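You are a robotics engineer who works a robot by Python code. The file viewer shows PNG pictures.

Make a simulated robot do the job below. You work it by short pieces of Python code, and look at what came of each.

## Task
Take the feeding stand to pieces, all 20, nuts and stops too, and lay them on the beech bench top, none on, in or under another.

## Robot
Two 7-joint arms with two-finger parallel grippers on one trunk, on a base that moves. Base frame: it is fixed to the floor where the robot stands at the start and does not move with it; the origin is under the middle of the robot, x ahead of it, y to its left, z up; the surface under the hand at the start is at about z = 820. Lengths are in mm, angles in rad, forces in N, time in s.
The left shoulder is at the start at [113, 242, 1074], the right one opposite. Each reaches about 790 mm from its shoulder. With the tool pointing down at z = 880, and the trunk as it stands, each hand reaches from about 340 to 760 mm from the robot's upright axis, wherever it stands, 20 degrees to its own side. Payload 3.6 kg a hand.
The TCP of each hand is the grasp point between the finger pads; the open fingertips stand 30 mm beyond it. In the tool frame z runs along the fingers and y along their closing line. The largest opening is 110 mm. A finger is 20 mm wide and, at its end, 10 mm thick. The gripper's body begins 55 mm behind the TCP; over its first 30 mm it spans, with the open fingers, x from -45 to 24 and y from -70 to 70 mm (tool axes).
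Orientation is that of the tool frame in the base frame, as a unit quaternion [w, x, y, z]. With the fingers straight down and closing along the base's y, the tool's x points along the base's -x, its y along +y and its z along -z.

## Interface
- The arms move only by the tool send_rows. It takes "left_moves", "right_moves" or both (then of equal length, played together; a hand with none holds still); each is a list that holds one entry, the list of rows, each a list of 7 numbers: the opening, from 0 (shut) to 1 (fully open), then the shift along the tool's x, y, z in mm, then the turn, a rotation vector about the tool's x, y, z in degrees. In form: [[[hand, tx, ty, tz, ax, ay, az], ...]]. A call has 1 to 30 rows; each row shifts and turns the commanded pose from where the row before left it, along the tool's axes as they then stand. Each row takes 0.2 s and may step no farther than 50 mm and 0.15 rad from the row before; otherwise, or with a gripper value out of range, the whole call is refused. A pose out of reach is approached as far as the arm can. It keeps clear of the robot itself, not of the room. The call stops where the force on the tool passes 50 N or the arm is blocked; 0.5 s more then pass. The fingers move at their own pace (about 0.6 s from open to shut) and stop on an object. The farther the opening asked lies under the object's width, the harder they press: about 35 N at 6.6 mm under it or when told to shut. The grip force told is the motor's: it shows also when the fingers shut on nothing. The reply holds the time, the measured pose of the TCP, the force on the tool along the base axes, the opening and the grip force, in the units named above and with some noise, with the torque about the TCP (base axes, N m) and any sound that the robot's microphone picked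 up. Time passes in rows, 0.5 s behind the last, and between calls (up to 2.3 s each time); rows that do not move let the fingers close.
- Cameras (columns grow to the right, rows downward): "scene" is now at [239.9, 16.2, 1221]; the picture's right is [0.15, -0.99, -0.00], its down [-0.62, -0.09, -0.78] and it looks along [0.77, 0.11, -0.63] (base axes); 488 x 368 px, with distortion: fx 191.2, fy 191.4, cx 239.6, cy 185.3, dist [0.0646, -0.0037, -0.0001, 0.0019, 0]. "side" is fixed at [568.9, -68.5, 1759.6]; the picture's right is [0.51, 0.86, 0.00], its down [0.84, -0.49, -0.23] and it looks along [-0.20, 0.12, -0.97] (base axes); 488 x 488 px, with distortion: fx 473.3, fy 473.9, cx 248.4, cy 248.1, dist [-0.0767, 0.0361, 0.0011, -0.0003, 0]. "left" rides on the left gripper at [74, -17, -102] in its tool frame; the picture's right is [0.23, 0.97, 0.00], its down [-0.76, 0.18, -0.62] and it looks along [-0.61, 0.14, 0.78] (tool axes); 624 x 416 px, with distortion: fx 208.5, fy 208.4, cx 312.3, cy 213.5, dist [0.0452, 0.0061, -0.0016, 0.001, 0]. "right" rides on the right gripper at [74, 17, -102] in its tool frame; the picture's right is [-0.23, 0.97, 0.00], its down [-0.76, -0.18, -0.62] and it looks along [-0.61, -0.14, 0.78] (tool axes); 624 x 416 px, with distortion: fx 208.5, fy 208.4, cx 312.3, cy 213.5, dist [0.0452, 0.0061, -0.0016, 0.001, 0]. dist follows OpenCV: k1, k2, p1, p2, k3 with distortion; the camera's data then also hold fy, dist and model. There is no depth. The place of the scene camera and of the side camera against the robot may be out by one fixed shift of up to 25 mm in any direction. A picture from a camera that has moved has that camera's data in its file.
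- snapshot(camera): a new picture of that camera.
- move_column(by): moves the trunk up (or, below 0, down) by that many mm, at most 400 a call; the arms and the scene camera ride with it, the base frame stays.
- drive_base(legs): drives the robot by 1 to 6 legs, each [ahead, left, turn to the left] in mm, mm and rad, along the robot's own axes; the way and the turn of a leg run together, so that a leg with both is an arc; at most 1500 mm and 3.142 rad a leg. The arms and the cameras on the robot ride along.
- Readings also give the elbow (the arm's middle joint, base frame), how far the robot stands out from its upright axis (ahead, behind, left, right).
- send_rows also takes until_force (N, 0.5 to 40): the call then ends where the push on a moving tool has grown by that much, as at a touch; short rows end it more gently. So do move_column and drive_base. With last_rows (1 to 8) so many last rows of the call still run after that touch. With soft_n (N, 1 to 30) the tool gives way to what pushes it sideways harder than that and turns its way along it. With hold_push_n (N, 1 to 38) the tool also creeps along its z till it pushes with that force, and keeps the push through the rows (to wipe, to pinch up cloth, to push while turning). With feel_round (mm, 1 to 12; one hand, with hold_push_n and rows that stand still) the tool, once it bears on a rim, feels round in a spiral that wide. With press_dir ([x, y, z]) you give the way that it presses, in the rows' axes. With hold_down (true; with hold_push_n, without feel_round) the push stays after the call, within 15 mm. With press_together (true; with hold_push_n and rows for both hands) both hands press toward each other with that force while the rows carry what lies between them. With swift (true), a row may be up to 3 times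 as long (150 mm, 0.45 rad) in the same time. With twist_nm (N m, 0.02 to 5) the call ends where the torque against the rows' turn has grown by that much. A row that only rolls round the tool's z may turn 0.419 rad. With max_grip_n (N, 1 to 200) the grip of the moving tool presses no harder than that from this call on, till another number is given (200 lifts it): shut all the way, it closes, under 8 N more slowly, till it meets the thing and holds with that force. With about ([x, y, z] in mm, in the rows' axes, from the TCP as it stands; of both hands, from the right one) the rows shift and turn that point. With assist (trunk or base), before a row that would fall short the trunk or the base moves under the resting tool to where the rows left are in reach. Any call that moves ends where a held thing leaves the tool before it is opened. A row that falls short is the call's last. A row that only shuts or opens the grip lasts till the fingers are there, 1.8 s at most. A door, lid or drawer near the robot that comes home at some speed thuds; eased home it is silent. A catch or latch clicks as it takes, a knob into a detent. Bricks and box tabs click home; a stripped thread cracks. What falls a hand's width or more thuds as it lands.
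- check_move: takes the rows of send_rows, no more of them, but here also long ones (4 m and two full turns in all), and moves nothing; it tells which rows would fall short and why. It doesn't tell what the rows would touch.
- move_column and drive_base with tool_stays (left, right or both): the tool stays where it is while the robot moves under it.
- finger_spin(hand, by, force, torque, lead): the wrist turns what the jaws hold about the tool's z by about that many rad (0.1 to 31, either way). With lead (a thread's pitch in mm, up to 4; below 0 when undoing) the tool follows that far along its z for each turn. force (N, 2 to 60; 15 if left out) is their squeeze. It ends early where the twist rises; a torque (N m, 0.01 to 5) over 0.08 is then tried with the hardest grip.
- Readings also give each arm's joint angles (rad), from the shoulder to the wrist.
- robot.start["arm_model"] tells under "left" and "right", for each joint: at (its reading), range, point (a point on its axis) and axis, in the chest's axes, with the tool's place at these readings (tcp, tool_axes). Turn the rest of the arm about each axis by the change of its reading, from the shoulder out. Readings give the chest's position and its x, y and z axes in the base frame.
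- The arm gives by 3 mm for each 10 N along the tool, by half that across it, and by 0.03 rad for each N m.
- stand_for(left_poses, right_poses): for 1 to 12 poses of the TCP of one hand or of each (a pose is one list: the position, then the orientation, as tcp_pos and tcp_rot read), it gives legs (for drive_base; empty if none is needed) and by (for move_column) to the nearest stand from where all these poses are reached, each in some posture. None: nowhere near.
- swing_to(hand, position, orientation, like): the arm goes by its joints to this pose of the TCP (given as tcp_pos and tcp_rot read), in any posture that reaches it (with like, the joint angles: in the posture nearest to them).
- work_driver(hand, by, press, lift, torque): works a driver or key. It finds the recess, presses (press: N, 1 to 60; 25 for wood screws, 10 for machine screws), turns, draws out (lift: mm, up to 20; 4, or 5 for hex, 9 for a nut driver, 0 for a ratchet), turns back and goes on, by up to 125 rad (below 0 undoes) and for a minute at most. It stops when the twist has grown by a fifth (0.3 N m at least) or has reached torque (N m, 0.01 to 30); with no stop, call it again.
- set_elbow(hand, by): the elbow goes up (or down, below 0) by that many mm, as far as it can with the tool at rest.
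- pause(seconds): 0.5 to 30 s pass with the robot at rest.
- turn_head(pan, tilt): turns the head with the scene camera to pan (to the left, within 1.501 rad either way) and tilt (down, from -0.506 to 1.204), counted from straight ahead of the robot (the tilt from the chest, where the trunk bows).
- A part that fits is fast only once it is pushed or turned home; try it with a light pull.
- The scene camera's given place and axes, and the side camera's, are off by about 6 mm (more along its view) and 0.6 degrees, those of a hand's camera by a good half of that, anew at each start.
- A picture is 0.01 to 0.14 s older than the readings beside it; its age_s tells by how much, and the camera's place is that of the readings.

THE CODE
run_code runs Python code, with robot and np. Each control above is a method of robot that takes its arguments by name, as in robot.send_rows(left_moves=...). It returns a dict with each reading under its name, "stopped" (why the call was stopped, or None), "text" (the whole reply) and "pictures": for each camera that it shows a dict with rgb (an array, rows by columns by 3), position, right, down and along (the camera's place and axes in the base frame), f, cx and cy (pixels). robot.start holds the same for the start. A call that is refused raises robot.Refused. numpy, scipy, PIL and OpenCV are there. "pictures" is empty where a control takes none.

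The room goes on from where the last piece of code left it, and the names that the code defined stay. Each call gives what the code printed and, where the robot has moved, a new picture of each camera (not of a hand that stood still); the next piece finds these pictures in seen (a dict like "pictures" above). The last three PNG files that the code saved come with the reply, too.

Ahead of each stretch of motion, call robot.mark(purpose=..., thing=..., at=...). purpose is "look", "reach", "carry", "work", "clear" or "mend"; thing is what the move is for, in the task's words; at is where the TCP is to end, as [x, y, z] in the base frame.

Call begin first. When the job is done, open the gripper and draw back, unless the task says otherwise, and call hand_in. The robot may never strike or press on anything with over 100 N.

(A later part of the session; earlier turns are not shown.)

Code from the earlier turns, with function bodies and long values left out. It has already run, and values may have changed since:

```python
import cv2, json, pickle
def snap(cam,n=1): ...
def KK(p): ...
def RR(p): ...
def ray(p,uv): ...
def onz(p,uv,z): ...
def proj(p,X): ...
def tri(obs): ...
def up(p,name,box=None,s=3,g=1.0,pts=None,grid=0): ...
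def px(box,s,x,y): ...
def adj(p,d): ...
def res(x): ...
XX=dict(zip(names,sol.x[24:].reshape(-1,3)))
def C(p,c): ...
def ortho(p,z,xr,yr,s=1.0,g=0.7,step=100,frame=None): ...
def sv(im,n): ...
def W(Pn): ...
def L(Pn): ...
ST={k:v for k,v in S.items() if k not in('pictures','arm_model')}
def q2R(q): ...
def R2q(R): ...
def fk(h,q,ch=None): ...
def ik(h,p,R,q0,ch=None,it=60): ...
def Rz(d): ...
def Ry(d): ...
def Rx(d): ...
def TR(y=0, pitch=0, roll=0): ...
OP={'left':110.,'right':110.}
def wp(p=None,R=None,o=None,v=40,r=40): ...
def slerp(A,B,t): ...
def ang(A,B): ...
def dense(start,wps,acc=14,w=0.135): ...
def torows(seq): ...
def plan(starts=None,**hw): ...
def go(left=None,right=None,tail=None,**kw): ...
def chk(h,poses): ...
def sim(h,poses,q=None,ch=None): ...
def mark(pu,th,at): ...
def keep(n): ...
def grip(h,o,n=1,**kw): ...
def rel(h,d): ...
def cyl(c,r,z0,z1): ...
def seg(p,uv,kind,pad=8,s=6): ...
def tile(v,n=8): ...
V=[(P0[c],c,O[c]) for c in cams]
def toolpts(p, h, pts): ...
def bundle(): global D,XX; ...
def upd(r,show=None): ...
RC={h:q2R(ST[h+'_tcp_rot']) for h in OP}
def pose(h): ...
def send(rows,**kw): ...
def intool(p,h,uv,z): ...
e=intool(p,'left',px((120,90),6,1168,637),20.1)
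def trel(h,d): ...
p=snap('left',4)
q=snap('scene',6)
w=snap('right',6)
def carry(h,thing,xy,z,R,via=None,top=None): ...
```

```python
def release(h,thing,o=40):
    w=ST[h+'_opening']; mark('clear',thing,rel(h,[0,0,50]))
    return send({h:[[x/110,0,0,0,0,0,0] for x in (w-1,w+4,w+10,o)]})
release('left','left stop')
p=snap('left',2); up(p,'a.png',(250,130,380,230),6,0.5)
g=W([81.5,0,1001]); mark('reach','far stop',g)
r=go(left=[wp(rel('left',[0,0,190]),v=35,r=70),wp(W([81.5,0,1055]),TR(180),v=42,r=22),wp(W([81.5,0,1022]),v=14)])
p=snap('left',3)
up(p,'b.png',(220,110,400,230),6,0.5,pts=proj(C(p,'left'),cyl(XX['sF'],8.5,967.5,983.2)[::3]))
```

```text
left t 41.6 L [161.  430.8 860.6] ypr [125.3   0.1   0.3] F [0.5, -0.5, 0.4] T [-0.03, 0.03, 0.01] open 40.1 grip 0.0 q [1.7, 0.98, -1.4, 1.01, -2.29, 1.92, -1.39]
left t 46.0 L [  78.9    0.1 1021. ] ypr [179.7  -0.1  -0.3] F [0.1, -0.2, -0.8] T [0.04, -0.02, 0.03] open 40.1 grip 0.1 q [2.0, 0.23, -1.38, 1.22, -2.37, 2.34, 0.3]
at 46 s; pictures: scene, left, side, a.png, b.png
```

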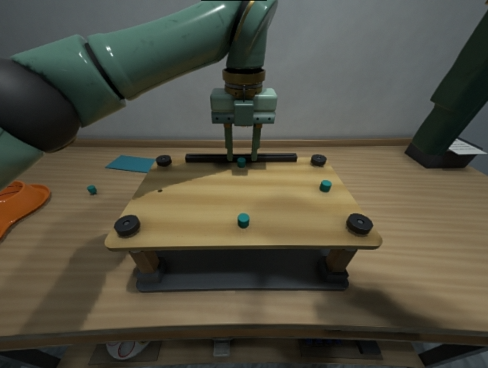

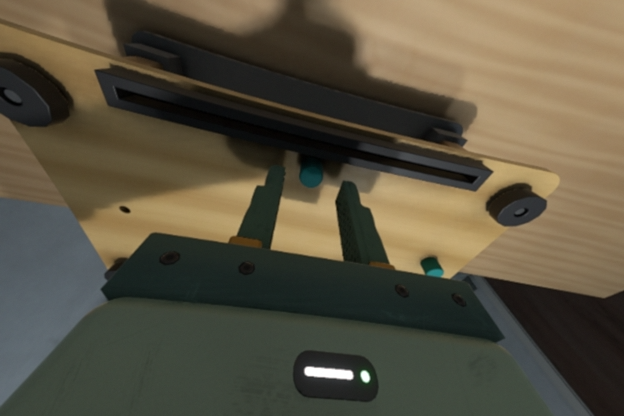

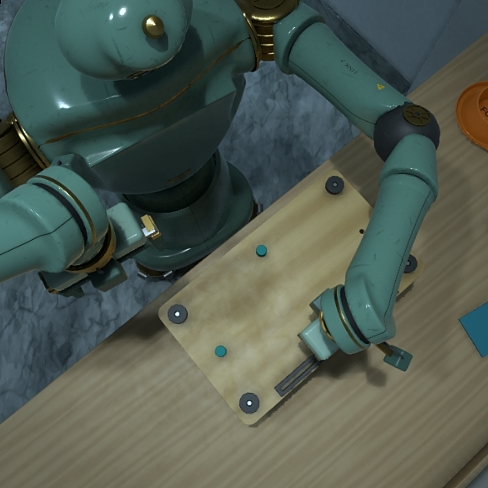

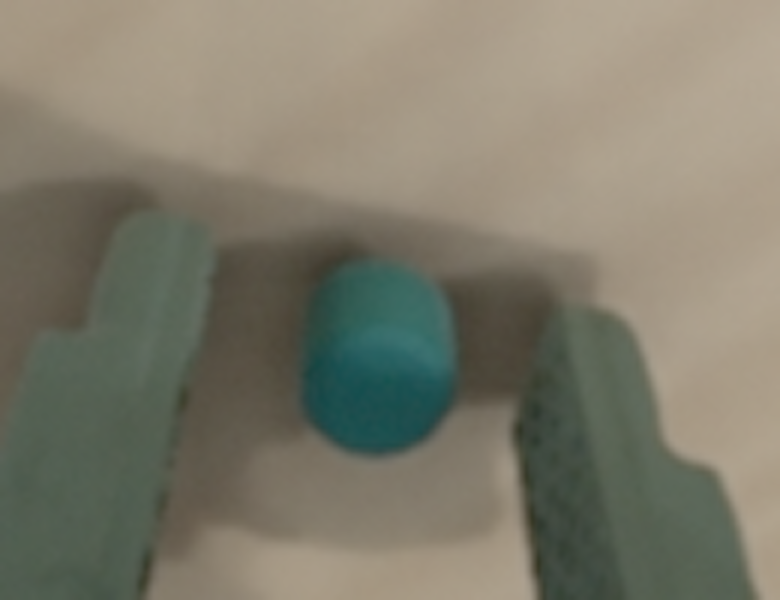

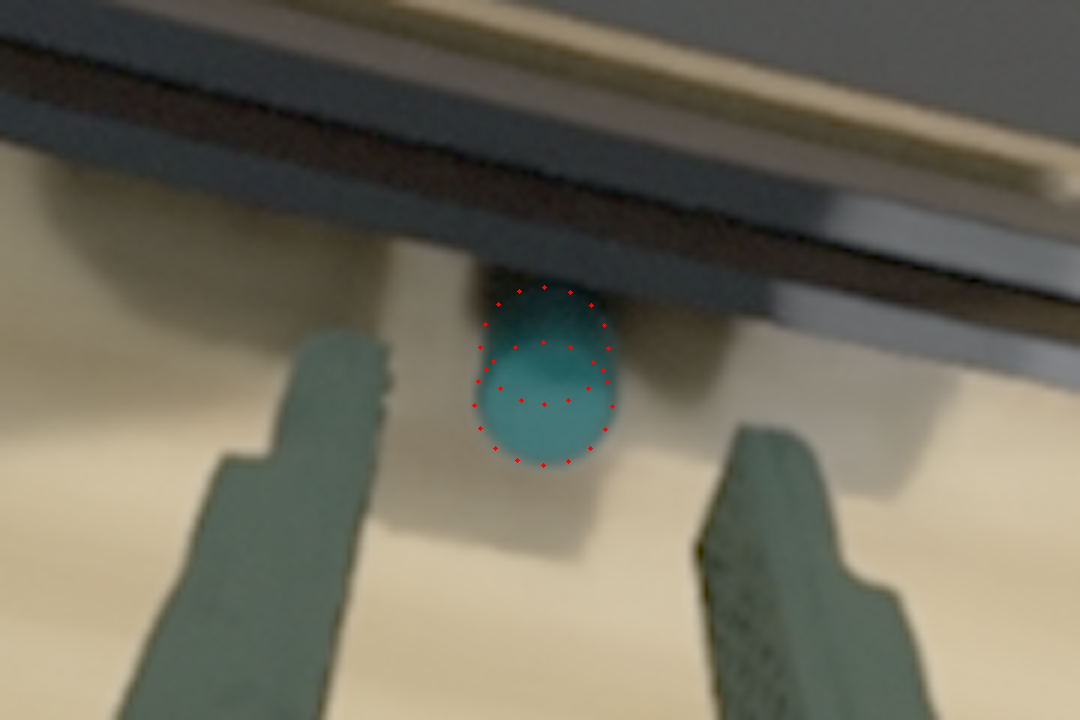

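```python
keep('sF0')
b=intool(p,'left',(312.85,193.85),18.4); print('bias',b)
e=intool(p,'left',px((220,110),6,547,404),37.8); print(e)
go(left=[wp(trel('left',[e[0]-1,e[1]-b[1],19.5]),o=27,v=9)],tail={'left':0})
def pull(h,thing,d=28,f=16):
    mark('work',thing,rel(h,[0,0,d]))
    return go(**{h:[wp(rel(h,[0,0,8]),v=3,r=2),wp(rel(h,[0,0,d]),v=5)]},until_force=f)
r=pull('left','far stop',14)
if not r['stopped'] and ST['left_opening']>14:
    r=carry('left','far stop',(160,375),860,TR(135),via=[wp(rel('left',[0,0,35]),v=25,r=18)],top=1040)
```

```text
bias [ 0.   1.  18.4]
[ 1.9 -1.  37.8]
left t 47.4 L [  80.2    1.5 1002.2] ypr [179.8  -0.   -0.2] F [0.7, -2.1, 2.6] T [-0.09, 0.0, -0.02] open 16.4 grip 34.7 q [1.96, 0.25, -1.37, 1.24, -2.38, 2.31, 0.33]
left t 48.9 L [  81.3    0.8 1015.3] ypr [179.8  -0.   -0.2] F [0.8, -0.1, 0.0] T [-0.01, -0.03, -0.03] open 16.4 grip 35.1 q [1.99, 0.24, -1.38, 1.22, -2.36, 2.33, 0.31]
  stopped: None ['heard: pop']
left t 53.0 L [160.3 376.4 868.7] ypr [135.2  -0.2  -0.2] F [0.0, 0.0, 0.0] T [0.01, -0.02, 0.04] open 16.4 grip 35.3 q [1.82, 0.95, -1.6, 1.14, -2.15, 1.85, -1.01]
left t 54.6 L [160.4 375.  861.9] ypr [135.2  -0.2  -0.2] F [-0.1, 0.0, 0.0] T [-0.02, 0.02, 0.0] open 16.4 grip 34.9 q [1.8, 0.95, -1.59, 1.14, -2.15, 1.83, -1.0]
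  stopped: stopped in row 6 (left hand): the force on the tool changed by as much as was asked; the commanded pose now lies on the row's line, as far along as the tool got []
at 55 s; pictures: scene, left, side
```

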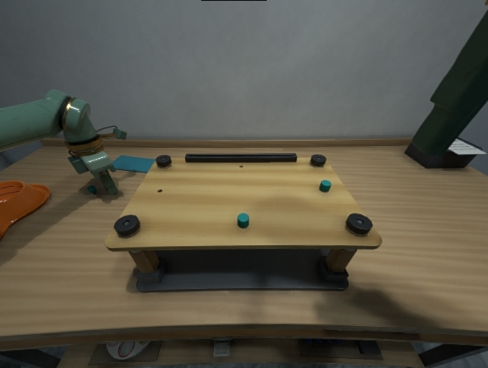

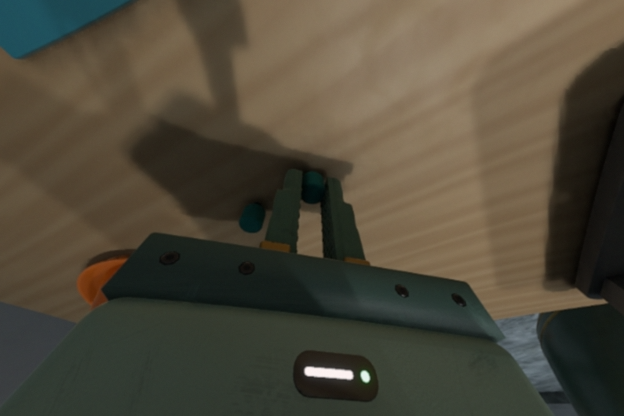

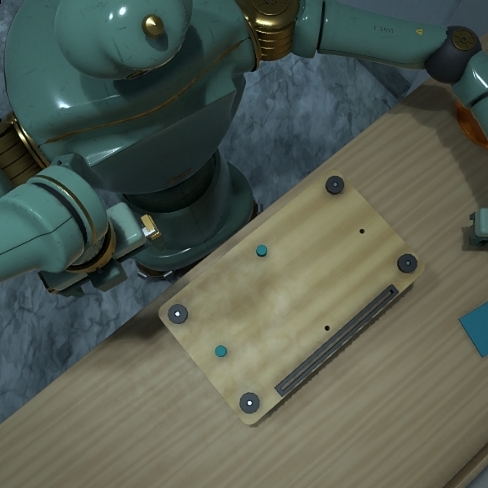

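```python
def locate(h,c0,kind,name='a.png',geo=None):
    p=snap(h,3); q=C(p,h); r_,z0,z1=geo or ((8.7,967.5,983.2) if kind=='s' else (15.3,971,983.2))
    im=np.asarray(p['rgbf'],np.float32); im=cv2.GaussianBlur(im,(0,0),0.5)
    f=(im[...,1]-im[...,0])/(im[...,1]+im[...,0]+4) if kind=='s' else -np.log(im[...,0]+8)
    from scipy.ndimage import map_coordinates
    def score(c):
        uv=proj(q,cyl(c,r_,z0,z1)); H=cv2.convexHull(uv.astype(np.float32))[:,0].astype(float); m=H.mean(0); n=(H-m)/np.linalg.norm(H-m,axis=1)[:,None]
        s=lambda P: map_coordinates(f,[P[:,1],P[:,0]],order=1)
        return np.mean(s(H-n*1.2)-s(H+n*1.2))
    c=np.array(c0[:2],float)
    for st,n in((1.2,5),(0.3,4)):
        c=max((c+np.array([i,j])*st for i in range(-n,n+1) for j in range(-n,n+1)),key=score)
    up(p,name,(220,110,400,240),5,0.5,pts=proj(q,cyl(c,r_,z0,z1)[::3]))
    T=toolpts(p,h,np.vstack([[0,0,0],np.eye(3)])); R=(T[1:]-T[0]).T; e=R.T@(np.r_[c,z1-5]-T[0])
    print('found',L(np.r_[c,z1]),'in tool',e,'score %.2f'%score(c),'camTCP',L(T[0])); return e
release('left','far stop')
g=W([-82.4,0,1003]); mark('reach','near stop',g)
r=go(left=[wp(rel('left',[0,0,190]),v=35,r=70),wp(W([-82.4,0,1050]),TR(120),v=42,r=22),wp(g,v=14)])
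e=locate('left',XX['sN'],'s')
```

```text
left t 56.0 L [160.5 375.1 861.5] ypr [135.2   0.   -0.1] F [-0.2, -0.3, -0.1] T [-0.03, 0.03, 0.0] open 39.9 grip 0.0 q [1.8, 0.95, -1.6, 1.14, -2.15, 1.84, -1.0]
left t 60.7 L [ -83.8    0.9 1004.1] ypr [120.   -0.   -0.3] F [0.1, 0.3, -0.5] T [0.0, 0.0, -0.03] open 39.9 grip 0.0 q [1.98, 0.35, -1.34, 1.92, -2.14, 2.24, -0.07]
found [-85.2   1.6 983.2] in tool [-1.1 -0.3 25. ] score 0.37 camTCP [ -84.9    0.4 1003.2]
at 61 s; pictures: scene, left, side, a.png
```

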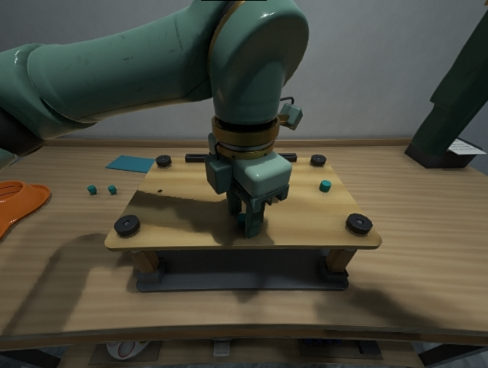

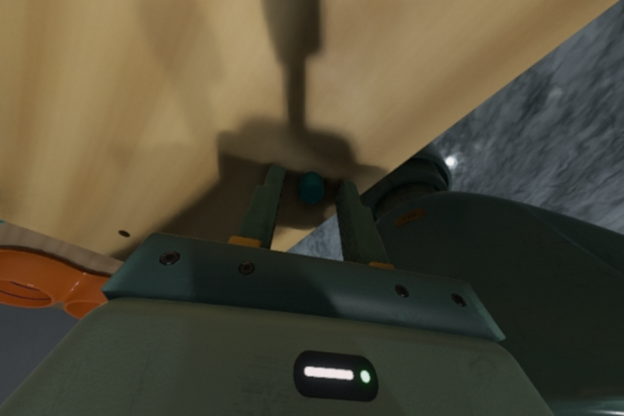

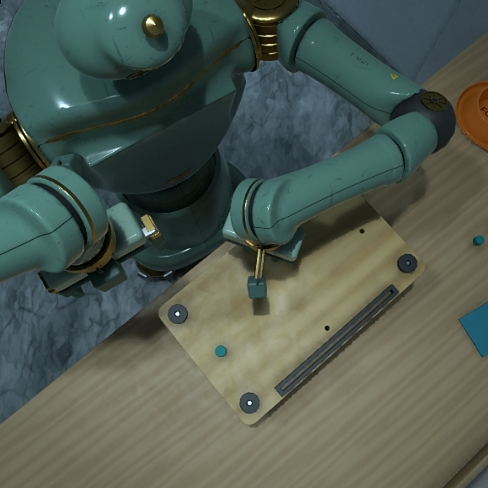

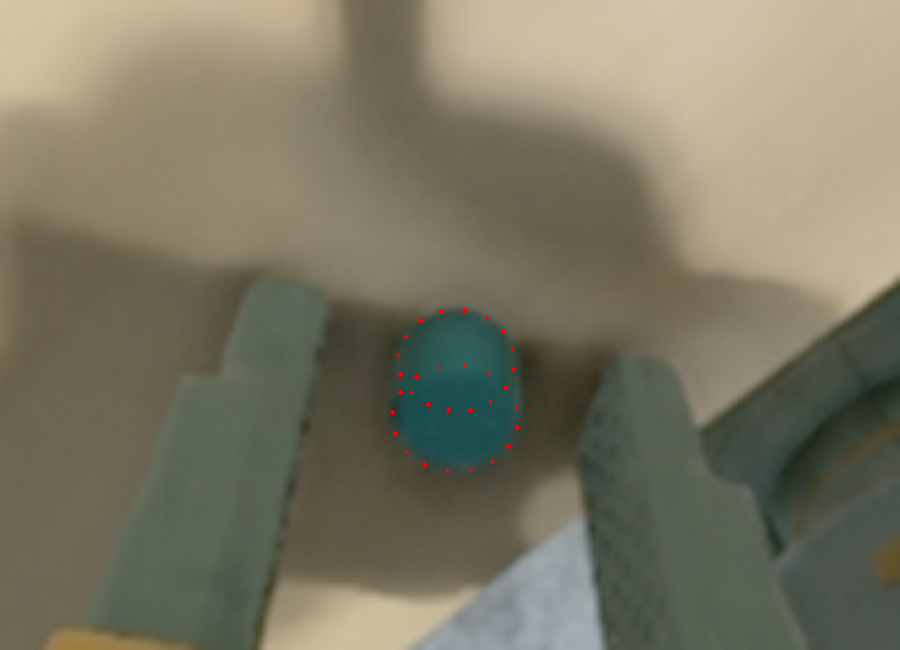

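```python
go(left=[wp(trel('left',[e[0],e[1]-0.7,2]),o=27,v=6)],tail={'left':0})
r=pull('left','near stop',14)
if not r['stopped'] and ST['left_opening']>14:
    r=carry('left','near stop',(160,320),861,TR(135),via=[wp(rel('left',[0,0,35]),v=25,r=18)],top=1040)
```

```text
left t 61.3 L [ -85.     0.7 1003.6] ypr [119.9  -0.2  -0.2] F [-0.2, -1.9, 2.0] T [-0.03, 0.0, 0.0] open 16.5 grip 35.0 q [1.98, 0.35, -1.33, 1.93, -2.14, 2.24, -0.07]
left t 62.7 L [ -84.     3.4 1016.3] ypr [120.   -0.1  -0.2] F [0.0, -0.2, 0.5] T [0.03, 0.0, 0.0] open 16.5 grip 34.8 q [1.99, 0.35, -1.31, 1.91, -2.15, 2.28, -0.1]
  stopped: None ['heard: pop']
left t 66.6 L [160.5 320.2 868.4] ypr [134.7  -0.1   0.1] F [-0.5, 0.6, -0.4] T [0.03, 0.01, 0.02] open 16.5 grip 35.1 q [1.81, 0.87, -1.6, 1.2, -2.15, 1.85, -0.88]
left t 68.0 L [161.  318.4 864. ] ypr [134.8  -0.1   0.1] F [0.7, 0.3, -0.1] T [-0.01, 0.03, 0.01] open 16.5 grip 35.2 q [1.8, 0.87, -1.59, 1.2, -2.15, 1.84, -0.87]
  stopped: stopped in row 4 (left hand): the force on the tool changed by as much as was asked; the commanded pose now lies on the row's line, as far along as the tool got []
at 68 s; pictures: scene, left, side
```

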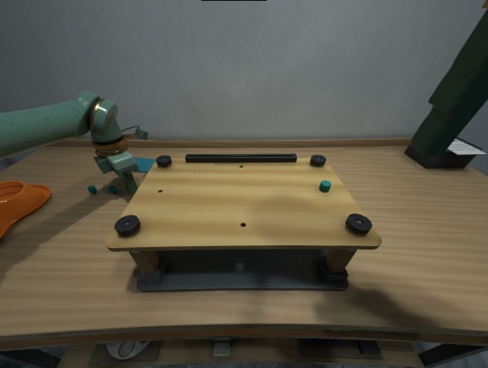

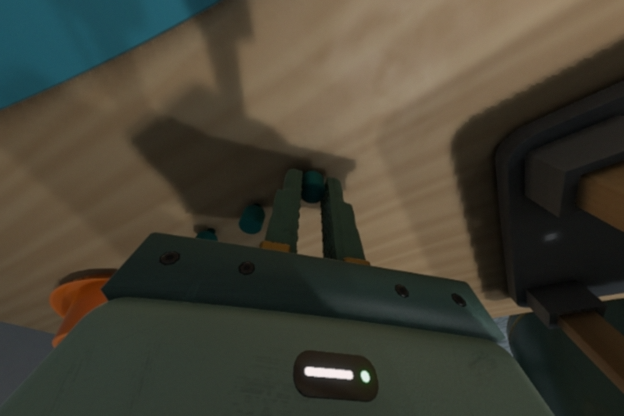

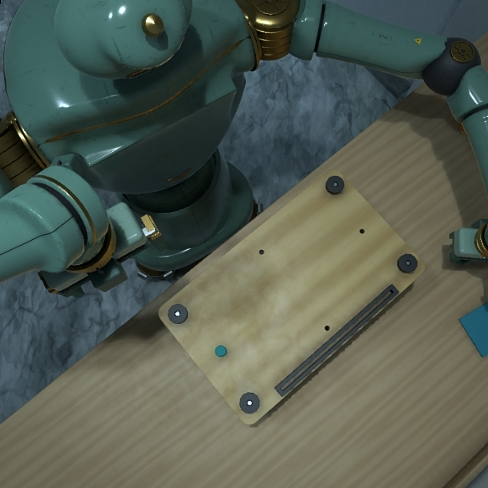

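```python
keep('sN1')
release('left','near stop')
gl=W([89.7,172,1004]); gr=W([0,-155.8,1004]); mark('reach','right stop (right hand), far left nut (left hand)',gr)
r=go(left=[wp(rel('left',[0,0,186]),v=35,r=60),wp(W([89.7,172,1050]),TR(135),52,v=40,r=22),wp(gl,v=14)],
     right=[wp(W([0,-155.8,1055]),TR(-125),40,v=40,r=25),wp(gr,v=14)])
e=locate('right',XX['sR'],'s'); el=locate('left',XX['nFL'],'n','b.png')
```

```text
left t 69.2 L [161.  318.1 864.1] ypr [134.7  -0.    0.1] F [-0.1, -0.1, -0.7] T [0.02, 0.01, -0.02] open 40.0 grip 0.1 q [1.8, 0.87, -1.59, 1.2, -2.15, 1.84, -0.87]
left t 74.1 L [  90.3  173.3 1004.3] ypr [135.3   0.2   0.1] F [-0.2, -0.8, -0.2] T [-0.03, -0.01, 0.01] open 50.4 grip 0.0 q [2.06, 0.72, -1.53, 1.52, -2.19, 2.21, -0.58]
right t 74.1 L [   2.  -156.2 1003.4] ypr [-124.9    0.2    0. ] F [0.2, -0.3, 0.6] T [-0.02, 0.02, 0.04] open 40.0 grip 0.0 q [2.03, 0.44, -1.46, 1.58, -2.16, 2.2, -0.73]
found [  -2.4 -155.7  983.2] in tool [-0.4 -2.3 24.4] score 0.40 camTCP [  -0.2 -156.6 1002.6]
found [ 90.1 172.2 983.2] in tool [-0.   0.1 24. ] score 0.62 camTCP [  90.3  172.2 1002.2]
at 74 s; pictures: scene, right, left, side, a.png, b.png
```

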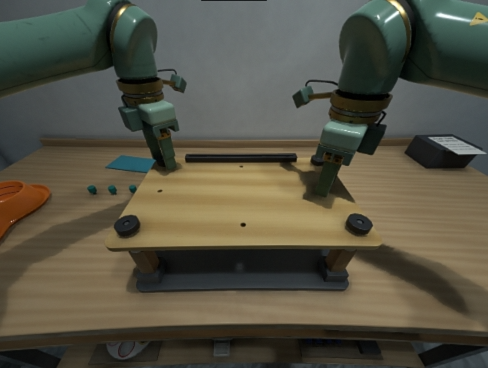

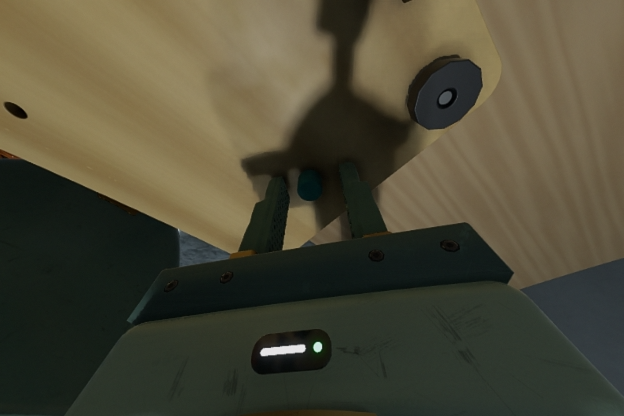

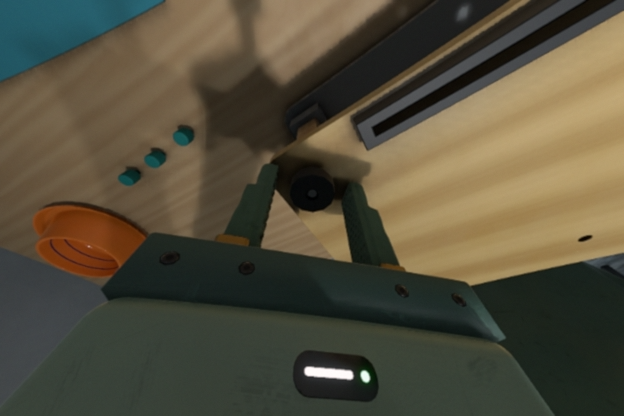

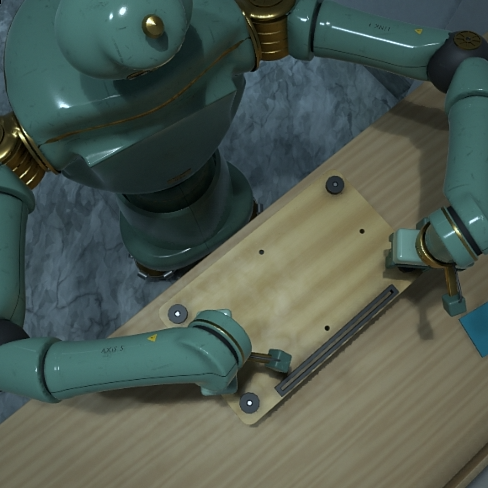

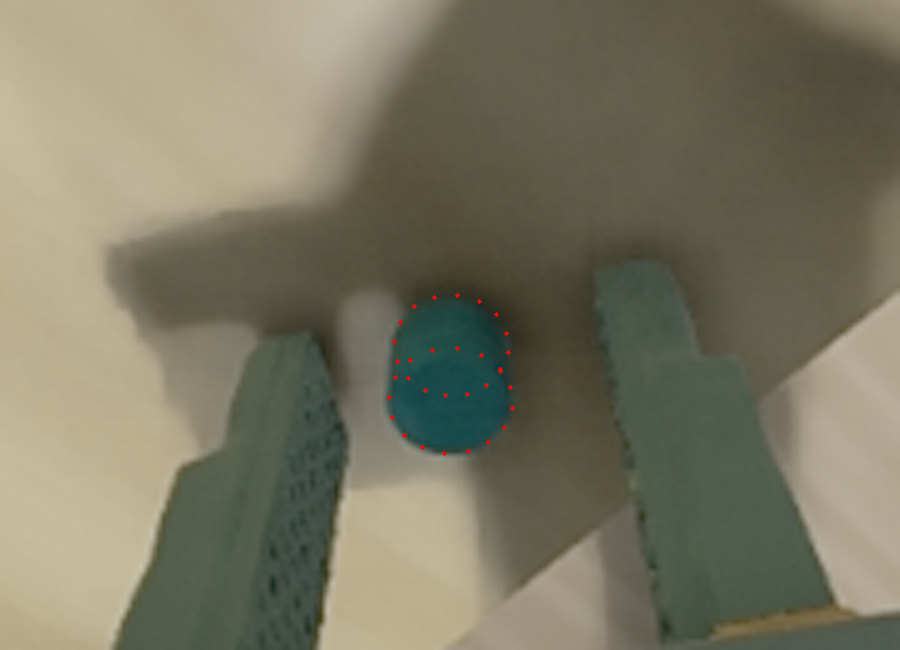

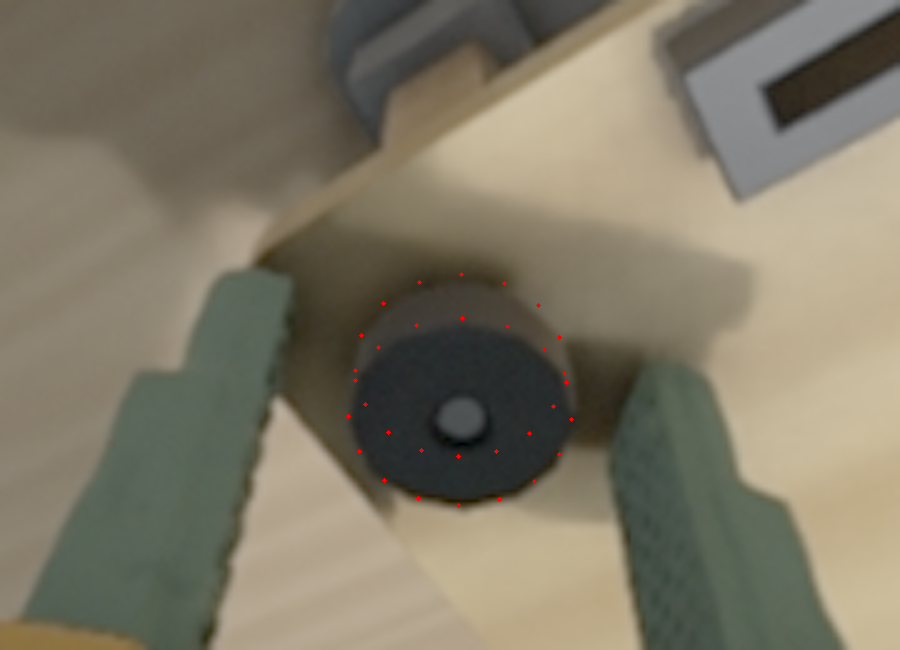

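```python
keep('sR0')
chk('right',[(W([110,-280,1025]),TR(-135)),(W([135,-295,960]),TR(-140)),(W([135,-295,855]),TR(-140))])
mark('reach','right stop',trel('right',[e[0],-2,1.5]))
go(right=[wp(trel('right',[e[0],-2,1.5]),o=27,v=6)],tail={'right':0})
r=pull('right','right stop',14)
```

```text
every row is in reach
right t 74.8 L [  -1.1 -154.8 1004.6] ypr [-124.9    0.2    0. ] F [1.3, 0.4, 1.7] T [0.01, 0.0, -0.03] open 16.4 grip 35.2 q [2.03, 0.44, -1.46, 1.59, -2.16, 2.2, -0.72]
right t 76.2 L [  -2.8 -155.5 1016.4] ypr [-124.9    0.3   -0. ] F [-0.1, 0.3, 0.0] T [0.01, 0.01, 0.02] open 16.3 grip 35.1 q [2.06, 0.44, -1.46, 1.57, -2.15, 2.22, -0.74]
  stopped: None ['heard: pop']
at 76 s; pictures: scene, right, side
```

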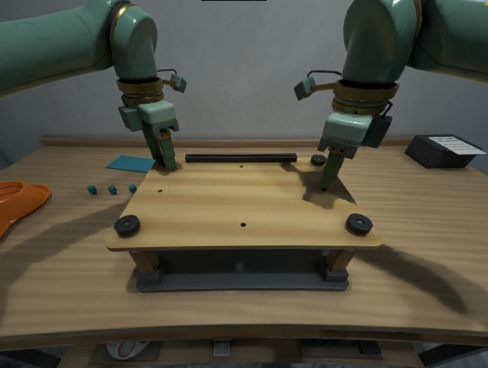

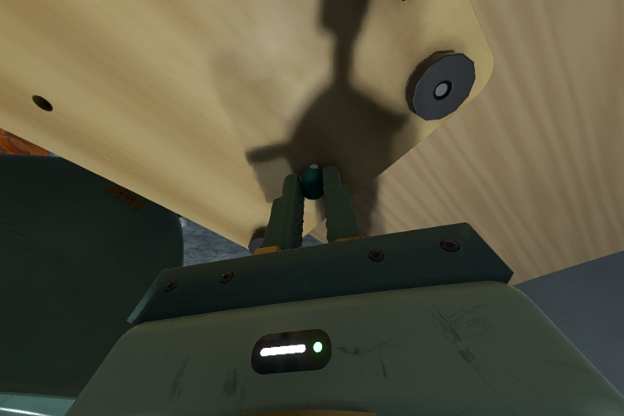

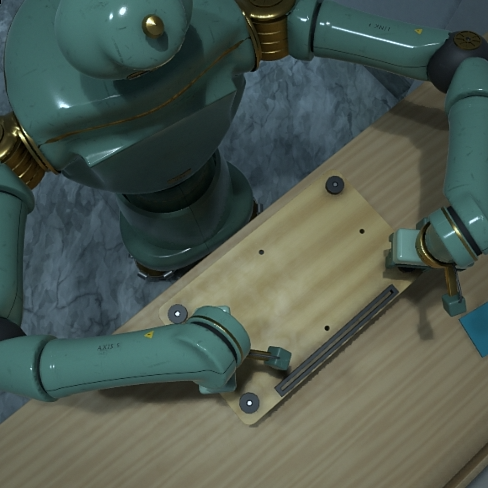

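```python
keep('sR1')
mark('carry','right stop',W([140,-295,864]))
rows,_=plan(right=[wp(rel('right',[0,0,22]),v=25,r=12),wp(W([110,-295,1035]),TR(-145),v=40,r=50),wp(W([140,-295,930]),v=35,r=30),wp(W([140,-295,872]),v=25)])
t=robot.check_move(right_moves=[rows['right']])['text']; print(t)
if 'every row' in t:
    r=send(rows)
    if not r['stopped']: r=go(right=[wp(rel('right',[0,0,858-pose('right')[0][2]]),v=2.5)],until_force=2.5)
```

```text
every row is in reach
right t 79.3 L [ 141.6 -295.5  872.2] ypr [-145.2   -0.3   -0.1] F [0.0, 0.1, 0.7] T [-0.03, -0.01, 0.0] open 16.3 grip 34.6 q [1.82, 0.27, -1.6, 0.66, -2.15, 1.87, -0.98]
right t 80.9 L [ 141.6 -295.2  865. ] ypr [-145.2   -0.3   -0.1] F [1.4, -0.7, -0.2] T [0.02, -0.01, -0.01] open 16.3 grip 35.2 q [1.81, 0.27, -1.6, 0.66, -2.15, 1.85, -0.97]
  stopped: stopped in row 6 (right hand): the force on the tool changed by as much as was asked; the commanded pose now lies on the row's line, as far along as the tool got []
at 81 s; pictures: scene, right, side
```

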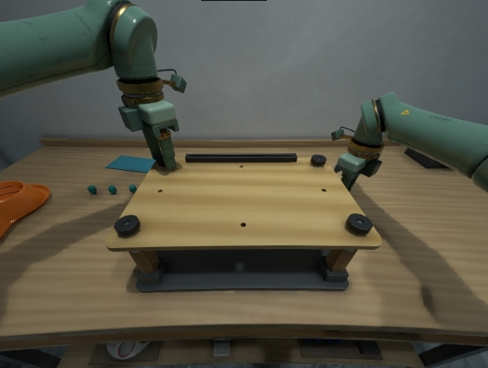

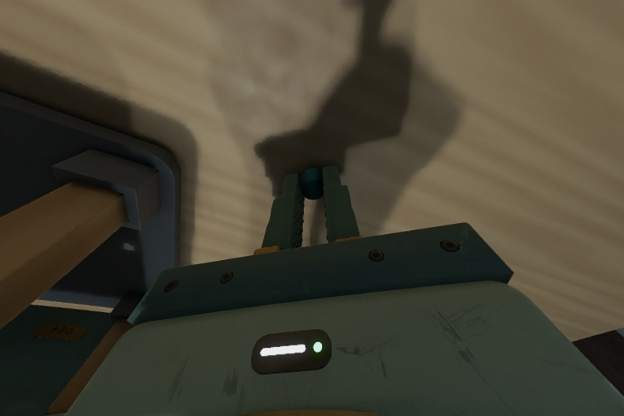

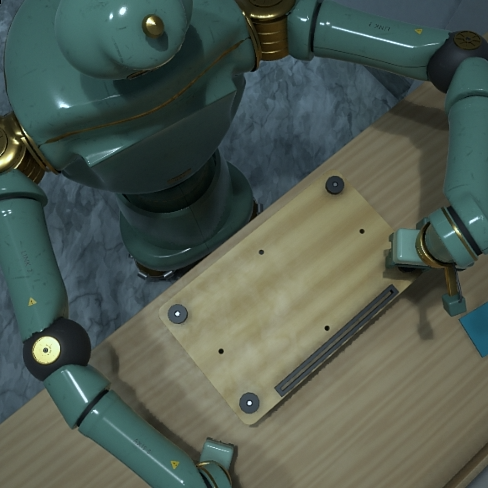

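```python
keep('sR2'); LEGV=snap('right',5)
release('right','right stop')
gr=W([89.7,-172,1004]); mark('reach','far right nut',gr)
r=go(right=[wp(rel('right',[0,0,70]),v=30,r=25),wp(W([120,-285,1048]),v=35,r=55),wp(W([89.7,-172,1048]),TR(-160),52,v=40,r=22),wp(gr,v=14)])
e=locate('right',XX['nFR'],'n'); el=locate('left',XX['nFL'],'n','b.png')
up(LEGV,'c.png',(0,80,260,416),4,0.45)
```

```text
right t 82.3 L [ 142.  -295.5  865.1] ypr [-145.1    0.    -0.3] F [-0.6, 0.8, 0.6] T [-0.01, -0.04, -0.03] open 39.8 grip 0.0 q [1.81, 0.26, -1.6, 0.64, -2.14, 1.86, -0.98]
right t 85.4 L [  88.7 -171.1 1002.9] ypr [-159.8   -0.1    0.3] F [0.5, 0.1, 0.5] T [-0.01, 0.0, -0.02] open 52.9 grip 0.1 q [2.04, 0.25, -1.54, 1.08, -2.19, 2.17, -0.43]
found [  89.2 -171.6  983.2] in tool [ 0.7  0.9 23.8] score 0.60 camTCP [  88.2 -171.  1002. ]
found [ 90.  171.9 983.2] in tool [ 0.1  0.5 23.9] score 0.60 camTCP [  90.4  172.3 1002.1]
at 85 s; pictures: scene, right, side, a.png, b.png, c.png
```

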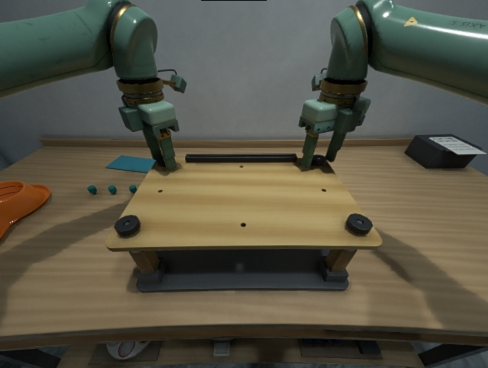

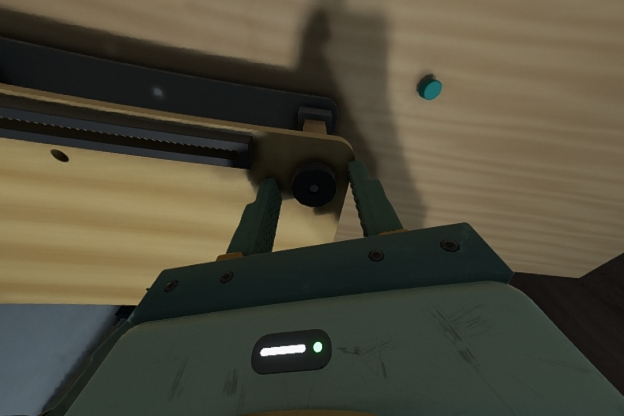

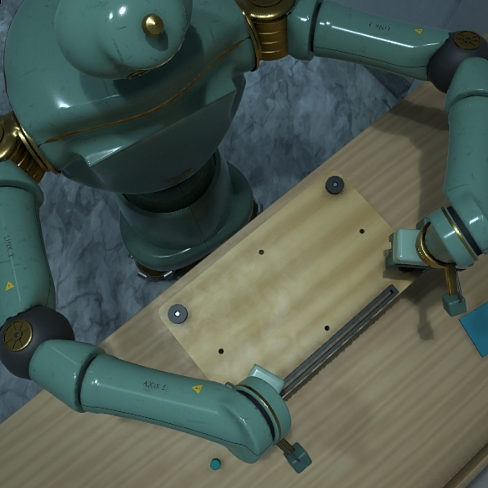

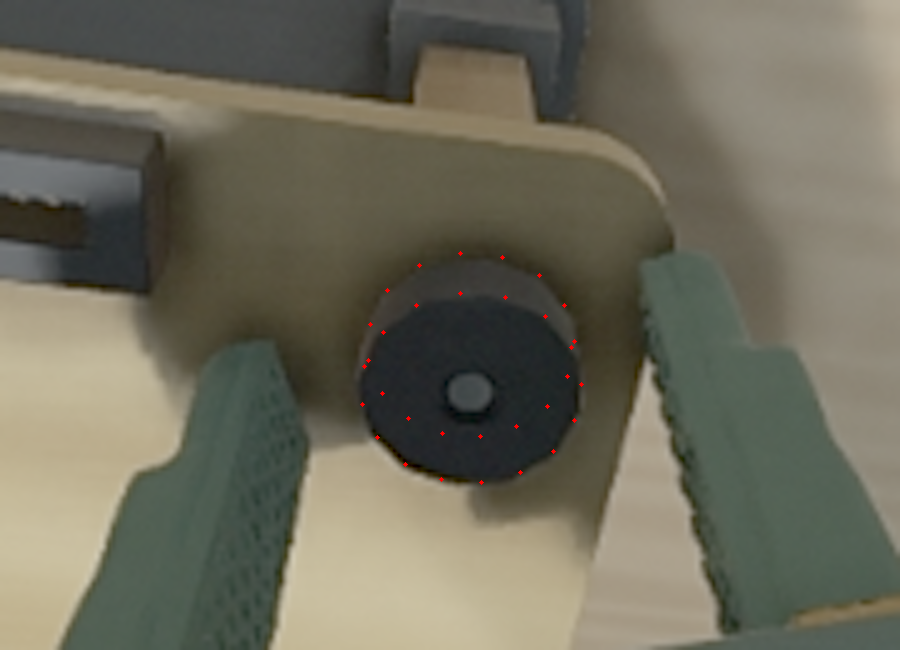

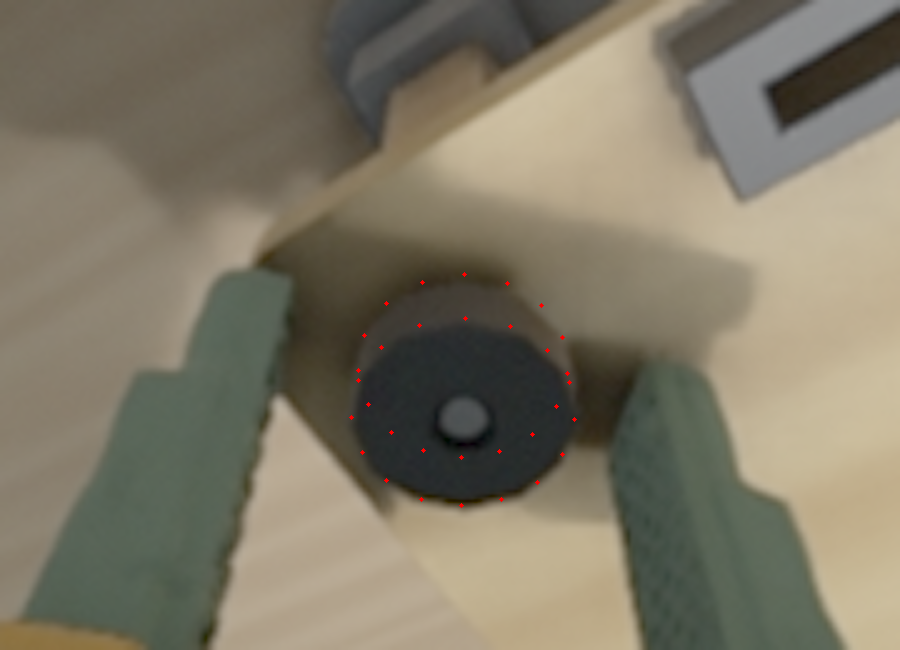

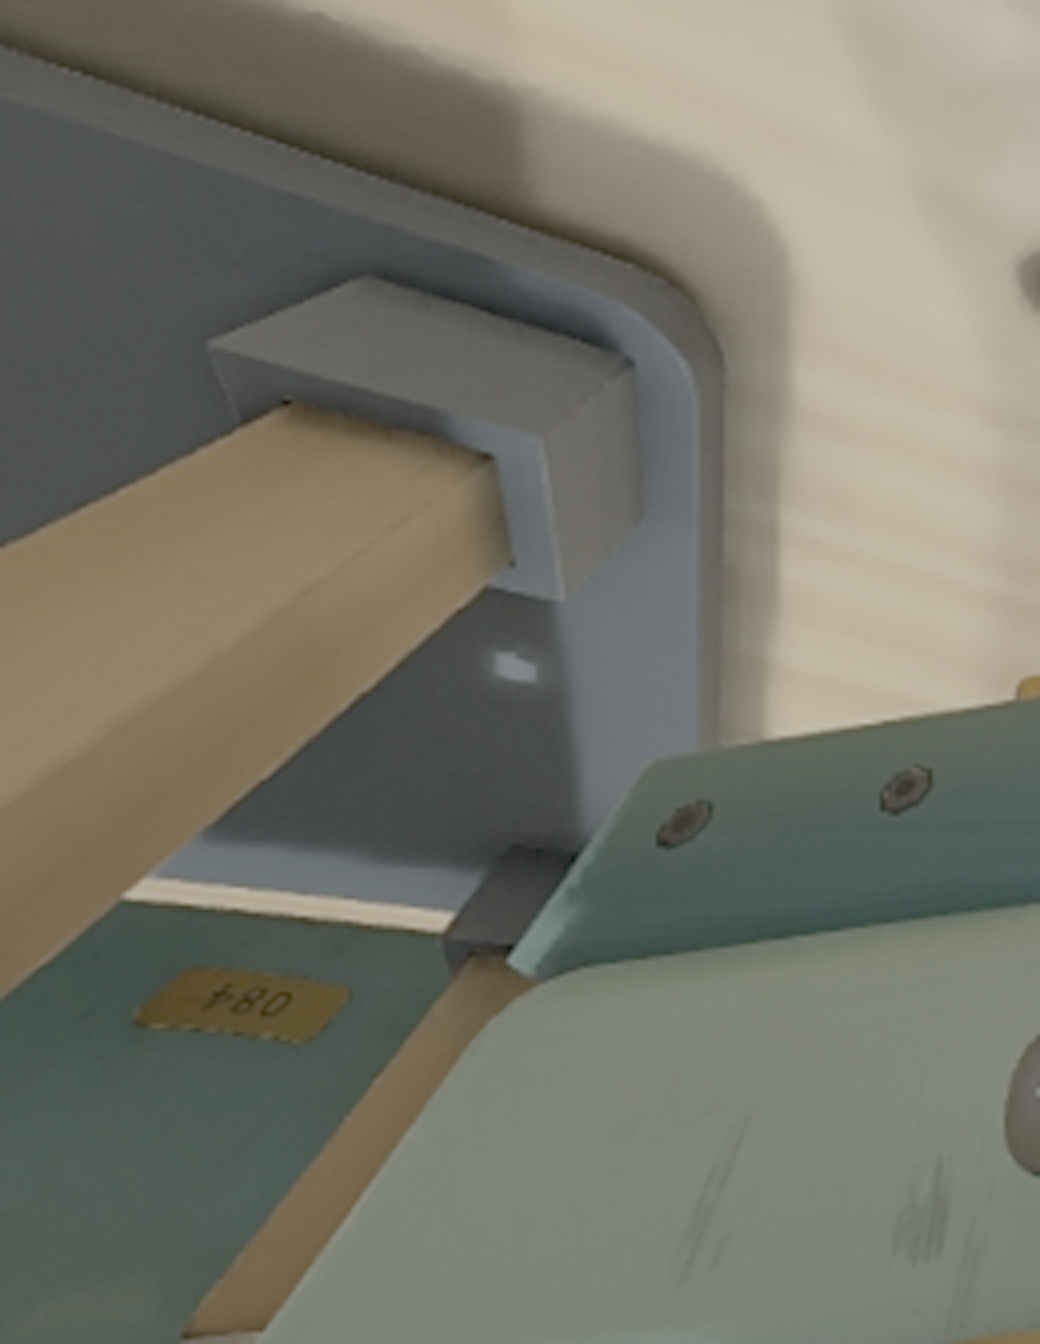

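```python
keep('nF0')
def spin(h,thing,by,lead,**kw):
    mark('work',thing,rel(h,[0,0,abs(by*lead)/6.283 if abs(by*lead)/6.283<13 else 13]))
    r=robot.finger_spin(hand=h,by=by,lead=lead,**kw); upd(r,[h]); RC[h]=q2R(ST[h+'_tcp_rot'])
    OP[h]=0. if ST[h+'_grip_force']>3 else ST[h+'_opening']; return r
r=spin('left','far left nut',-12.6,-1.25,force=20,torque=0.6)
p=snap('left',3); up(p,'a.png',(250,130,380,240),8,0.5,pts=proj(C(p,'left'),cyl(W([90,172,0]),15.3,971,983.2)[::3]))
```

```text
left t 112.6 L [  90.3  172.2 1009.2] ypr [-42.1   0.4   0.3] F [1.1, 0.4, -0.1] T [-0.01, -0.01, 0.0] open 47.0 grip 0.1 q [1.95, 0.71, -1.35, 1.53, -2.39, 2.37, 2.52]
  stopped: None ['fingers rolled: -12.601', 'strokes: 5']
at 113 s; pictures: scene, left, side, a.png
```

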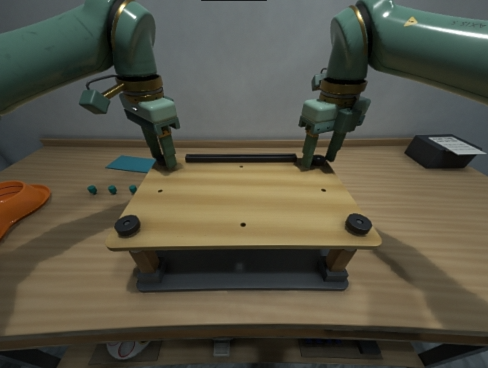

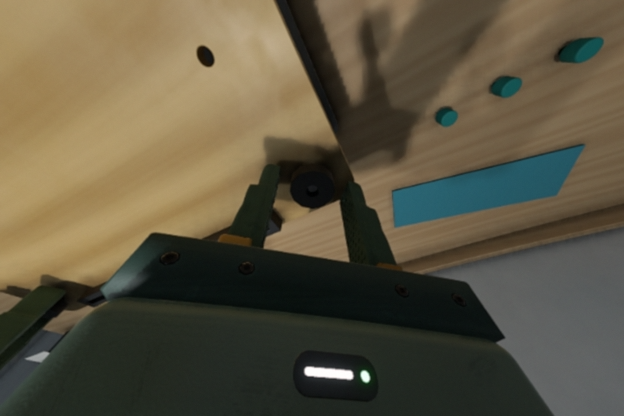

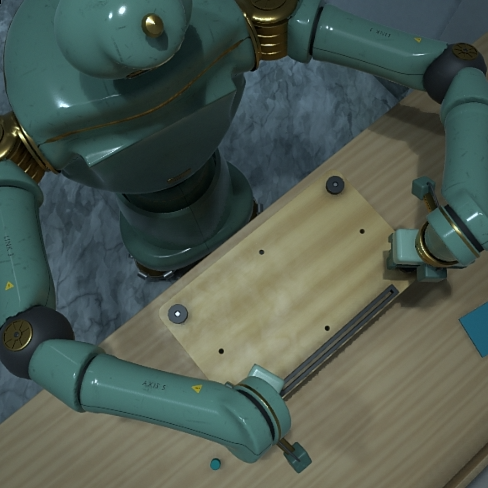

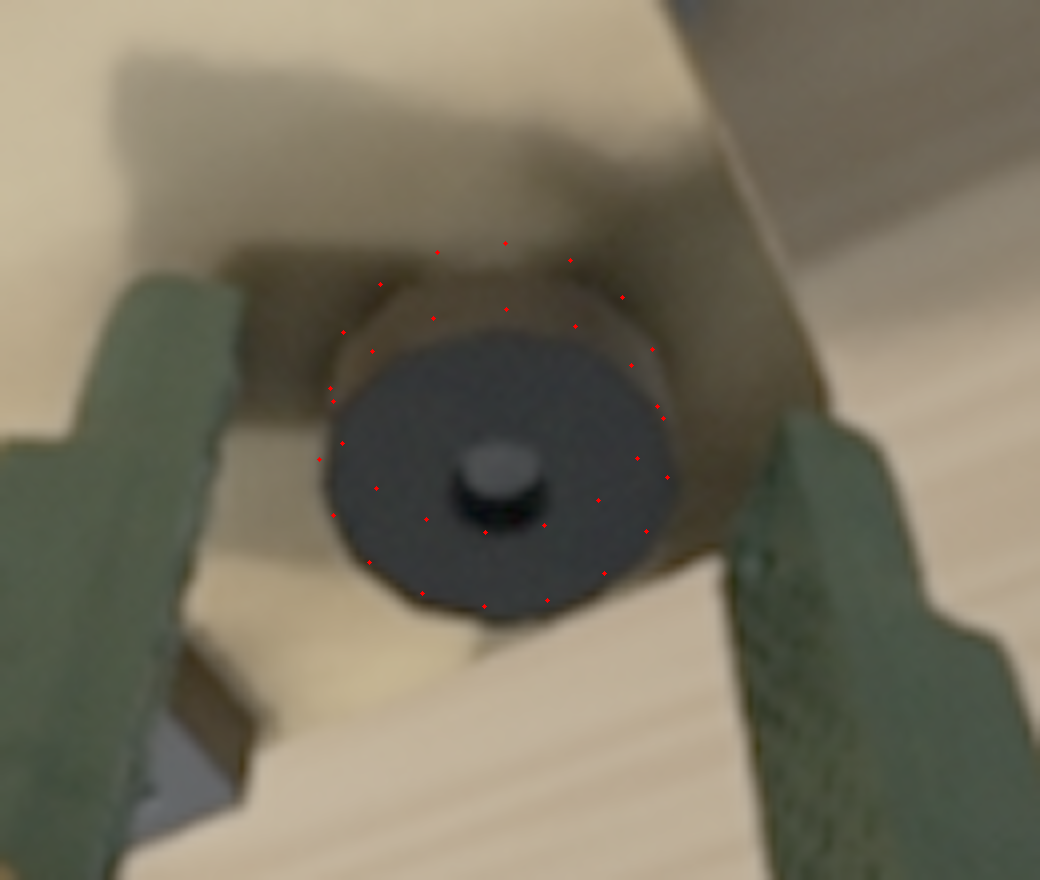

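```python
r=spin('left','far left nut',-31,-1.25,force=15,torque=0.6)
p=snap('left',3); up(p,'a.png',(250,130,380,240),8,0.5,pts=proj(C(p,'left'),cyl(W([90,172,0]),15.3,971,983.2)[::3]))
q=snap('scene',4); up(q,'b.png',(130,130,200,185),14,0.5)
```

```text
left t 145.4 L [  89.7  172.1 1013.6] ypr [-22.    0.2   0.4] F [1.2, -0.5, 0.1] T [0.02, -0.01, 0.0] open 30.5 grip 13.4 q [2.01, 0.71, -1.41, 1.52, -2.33, 2.34, 2.89]
  stopped: it has come off its thread and is still held ['fingers rolled: -12.915', 'strokes: 5', 'stopped: it has come off its thread and is still held']
at 145 s; pictures: scene, left, side, a.png, b.png
```

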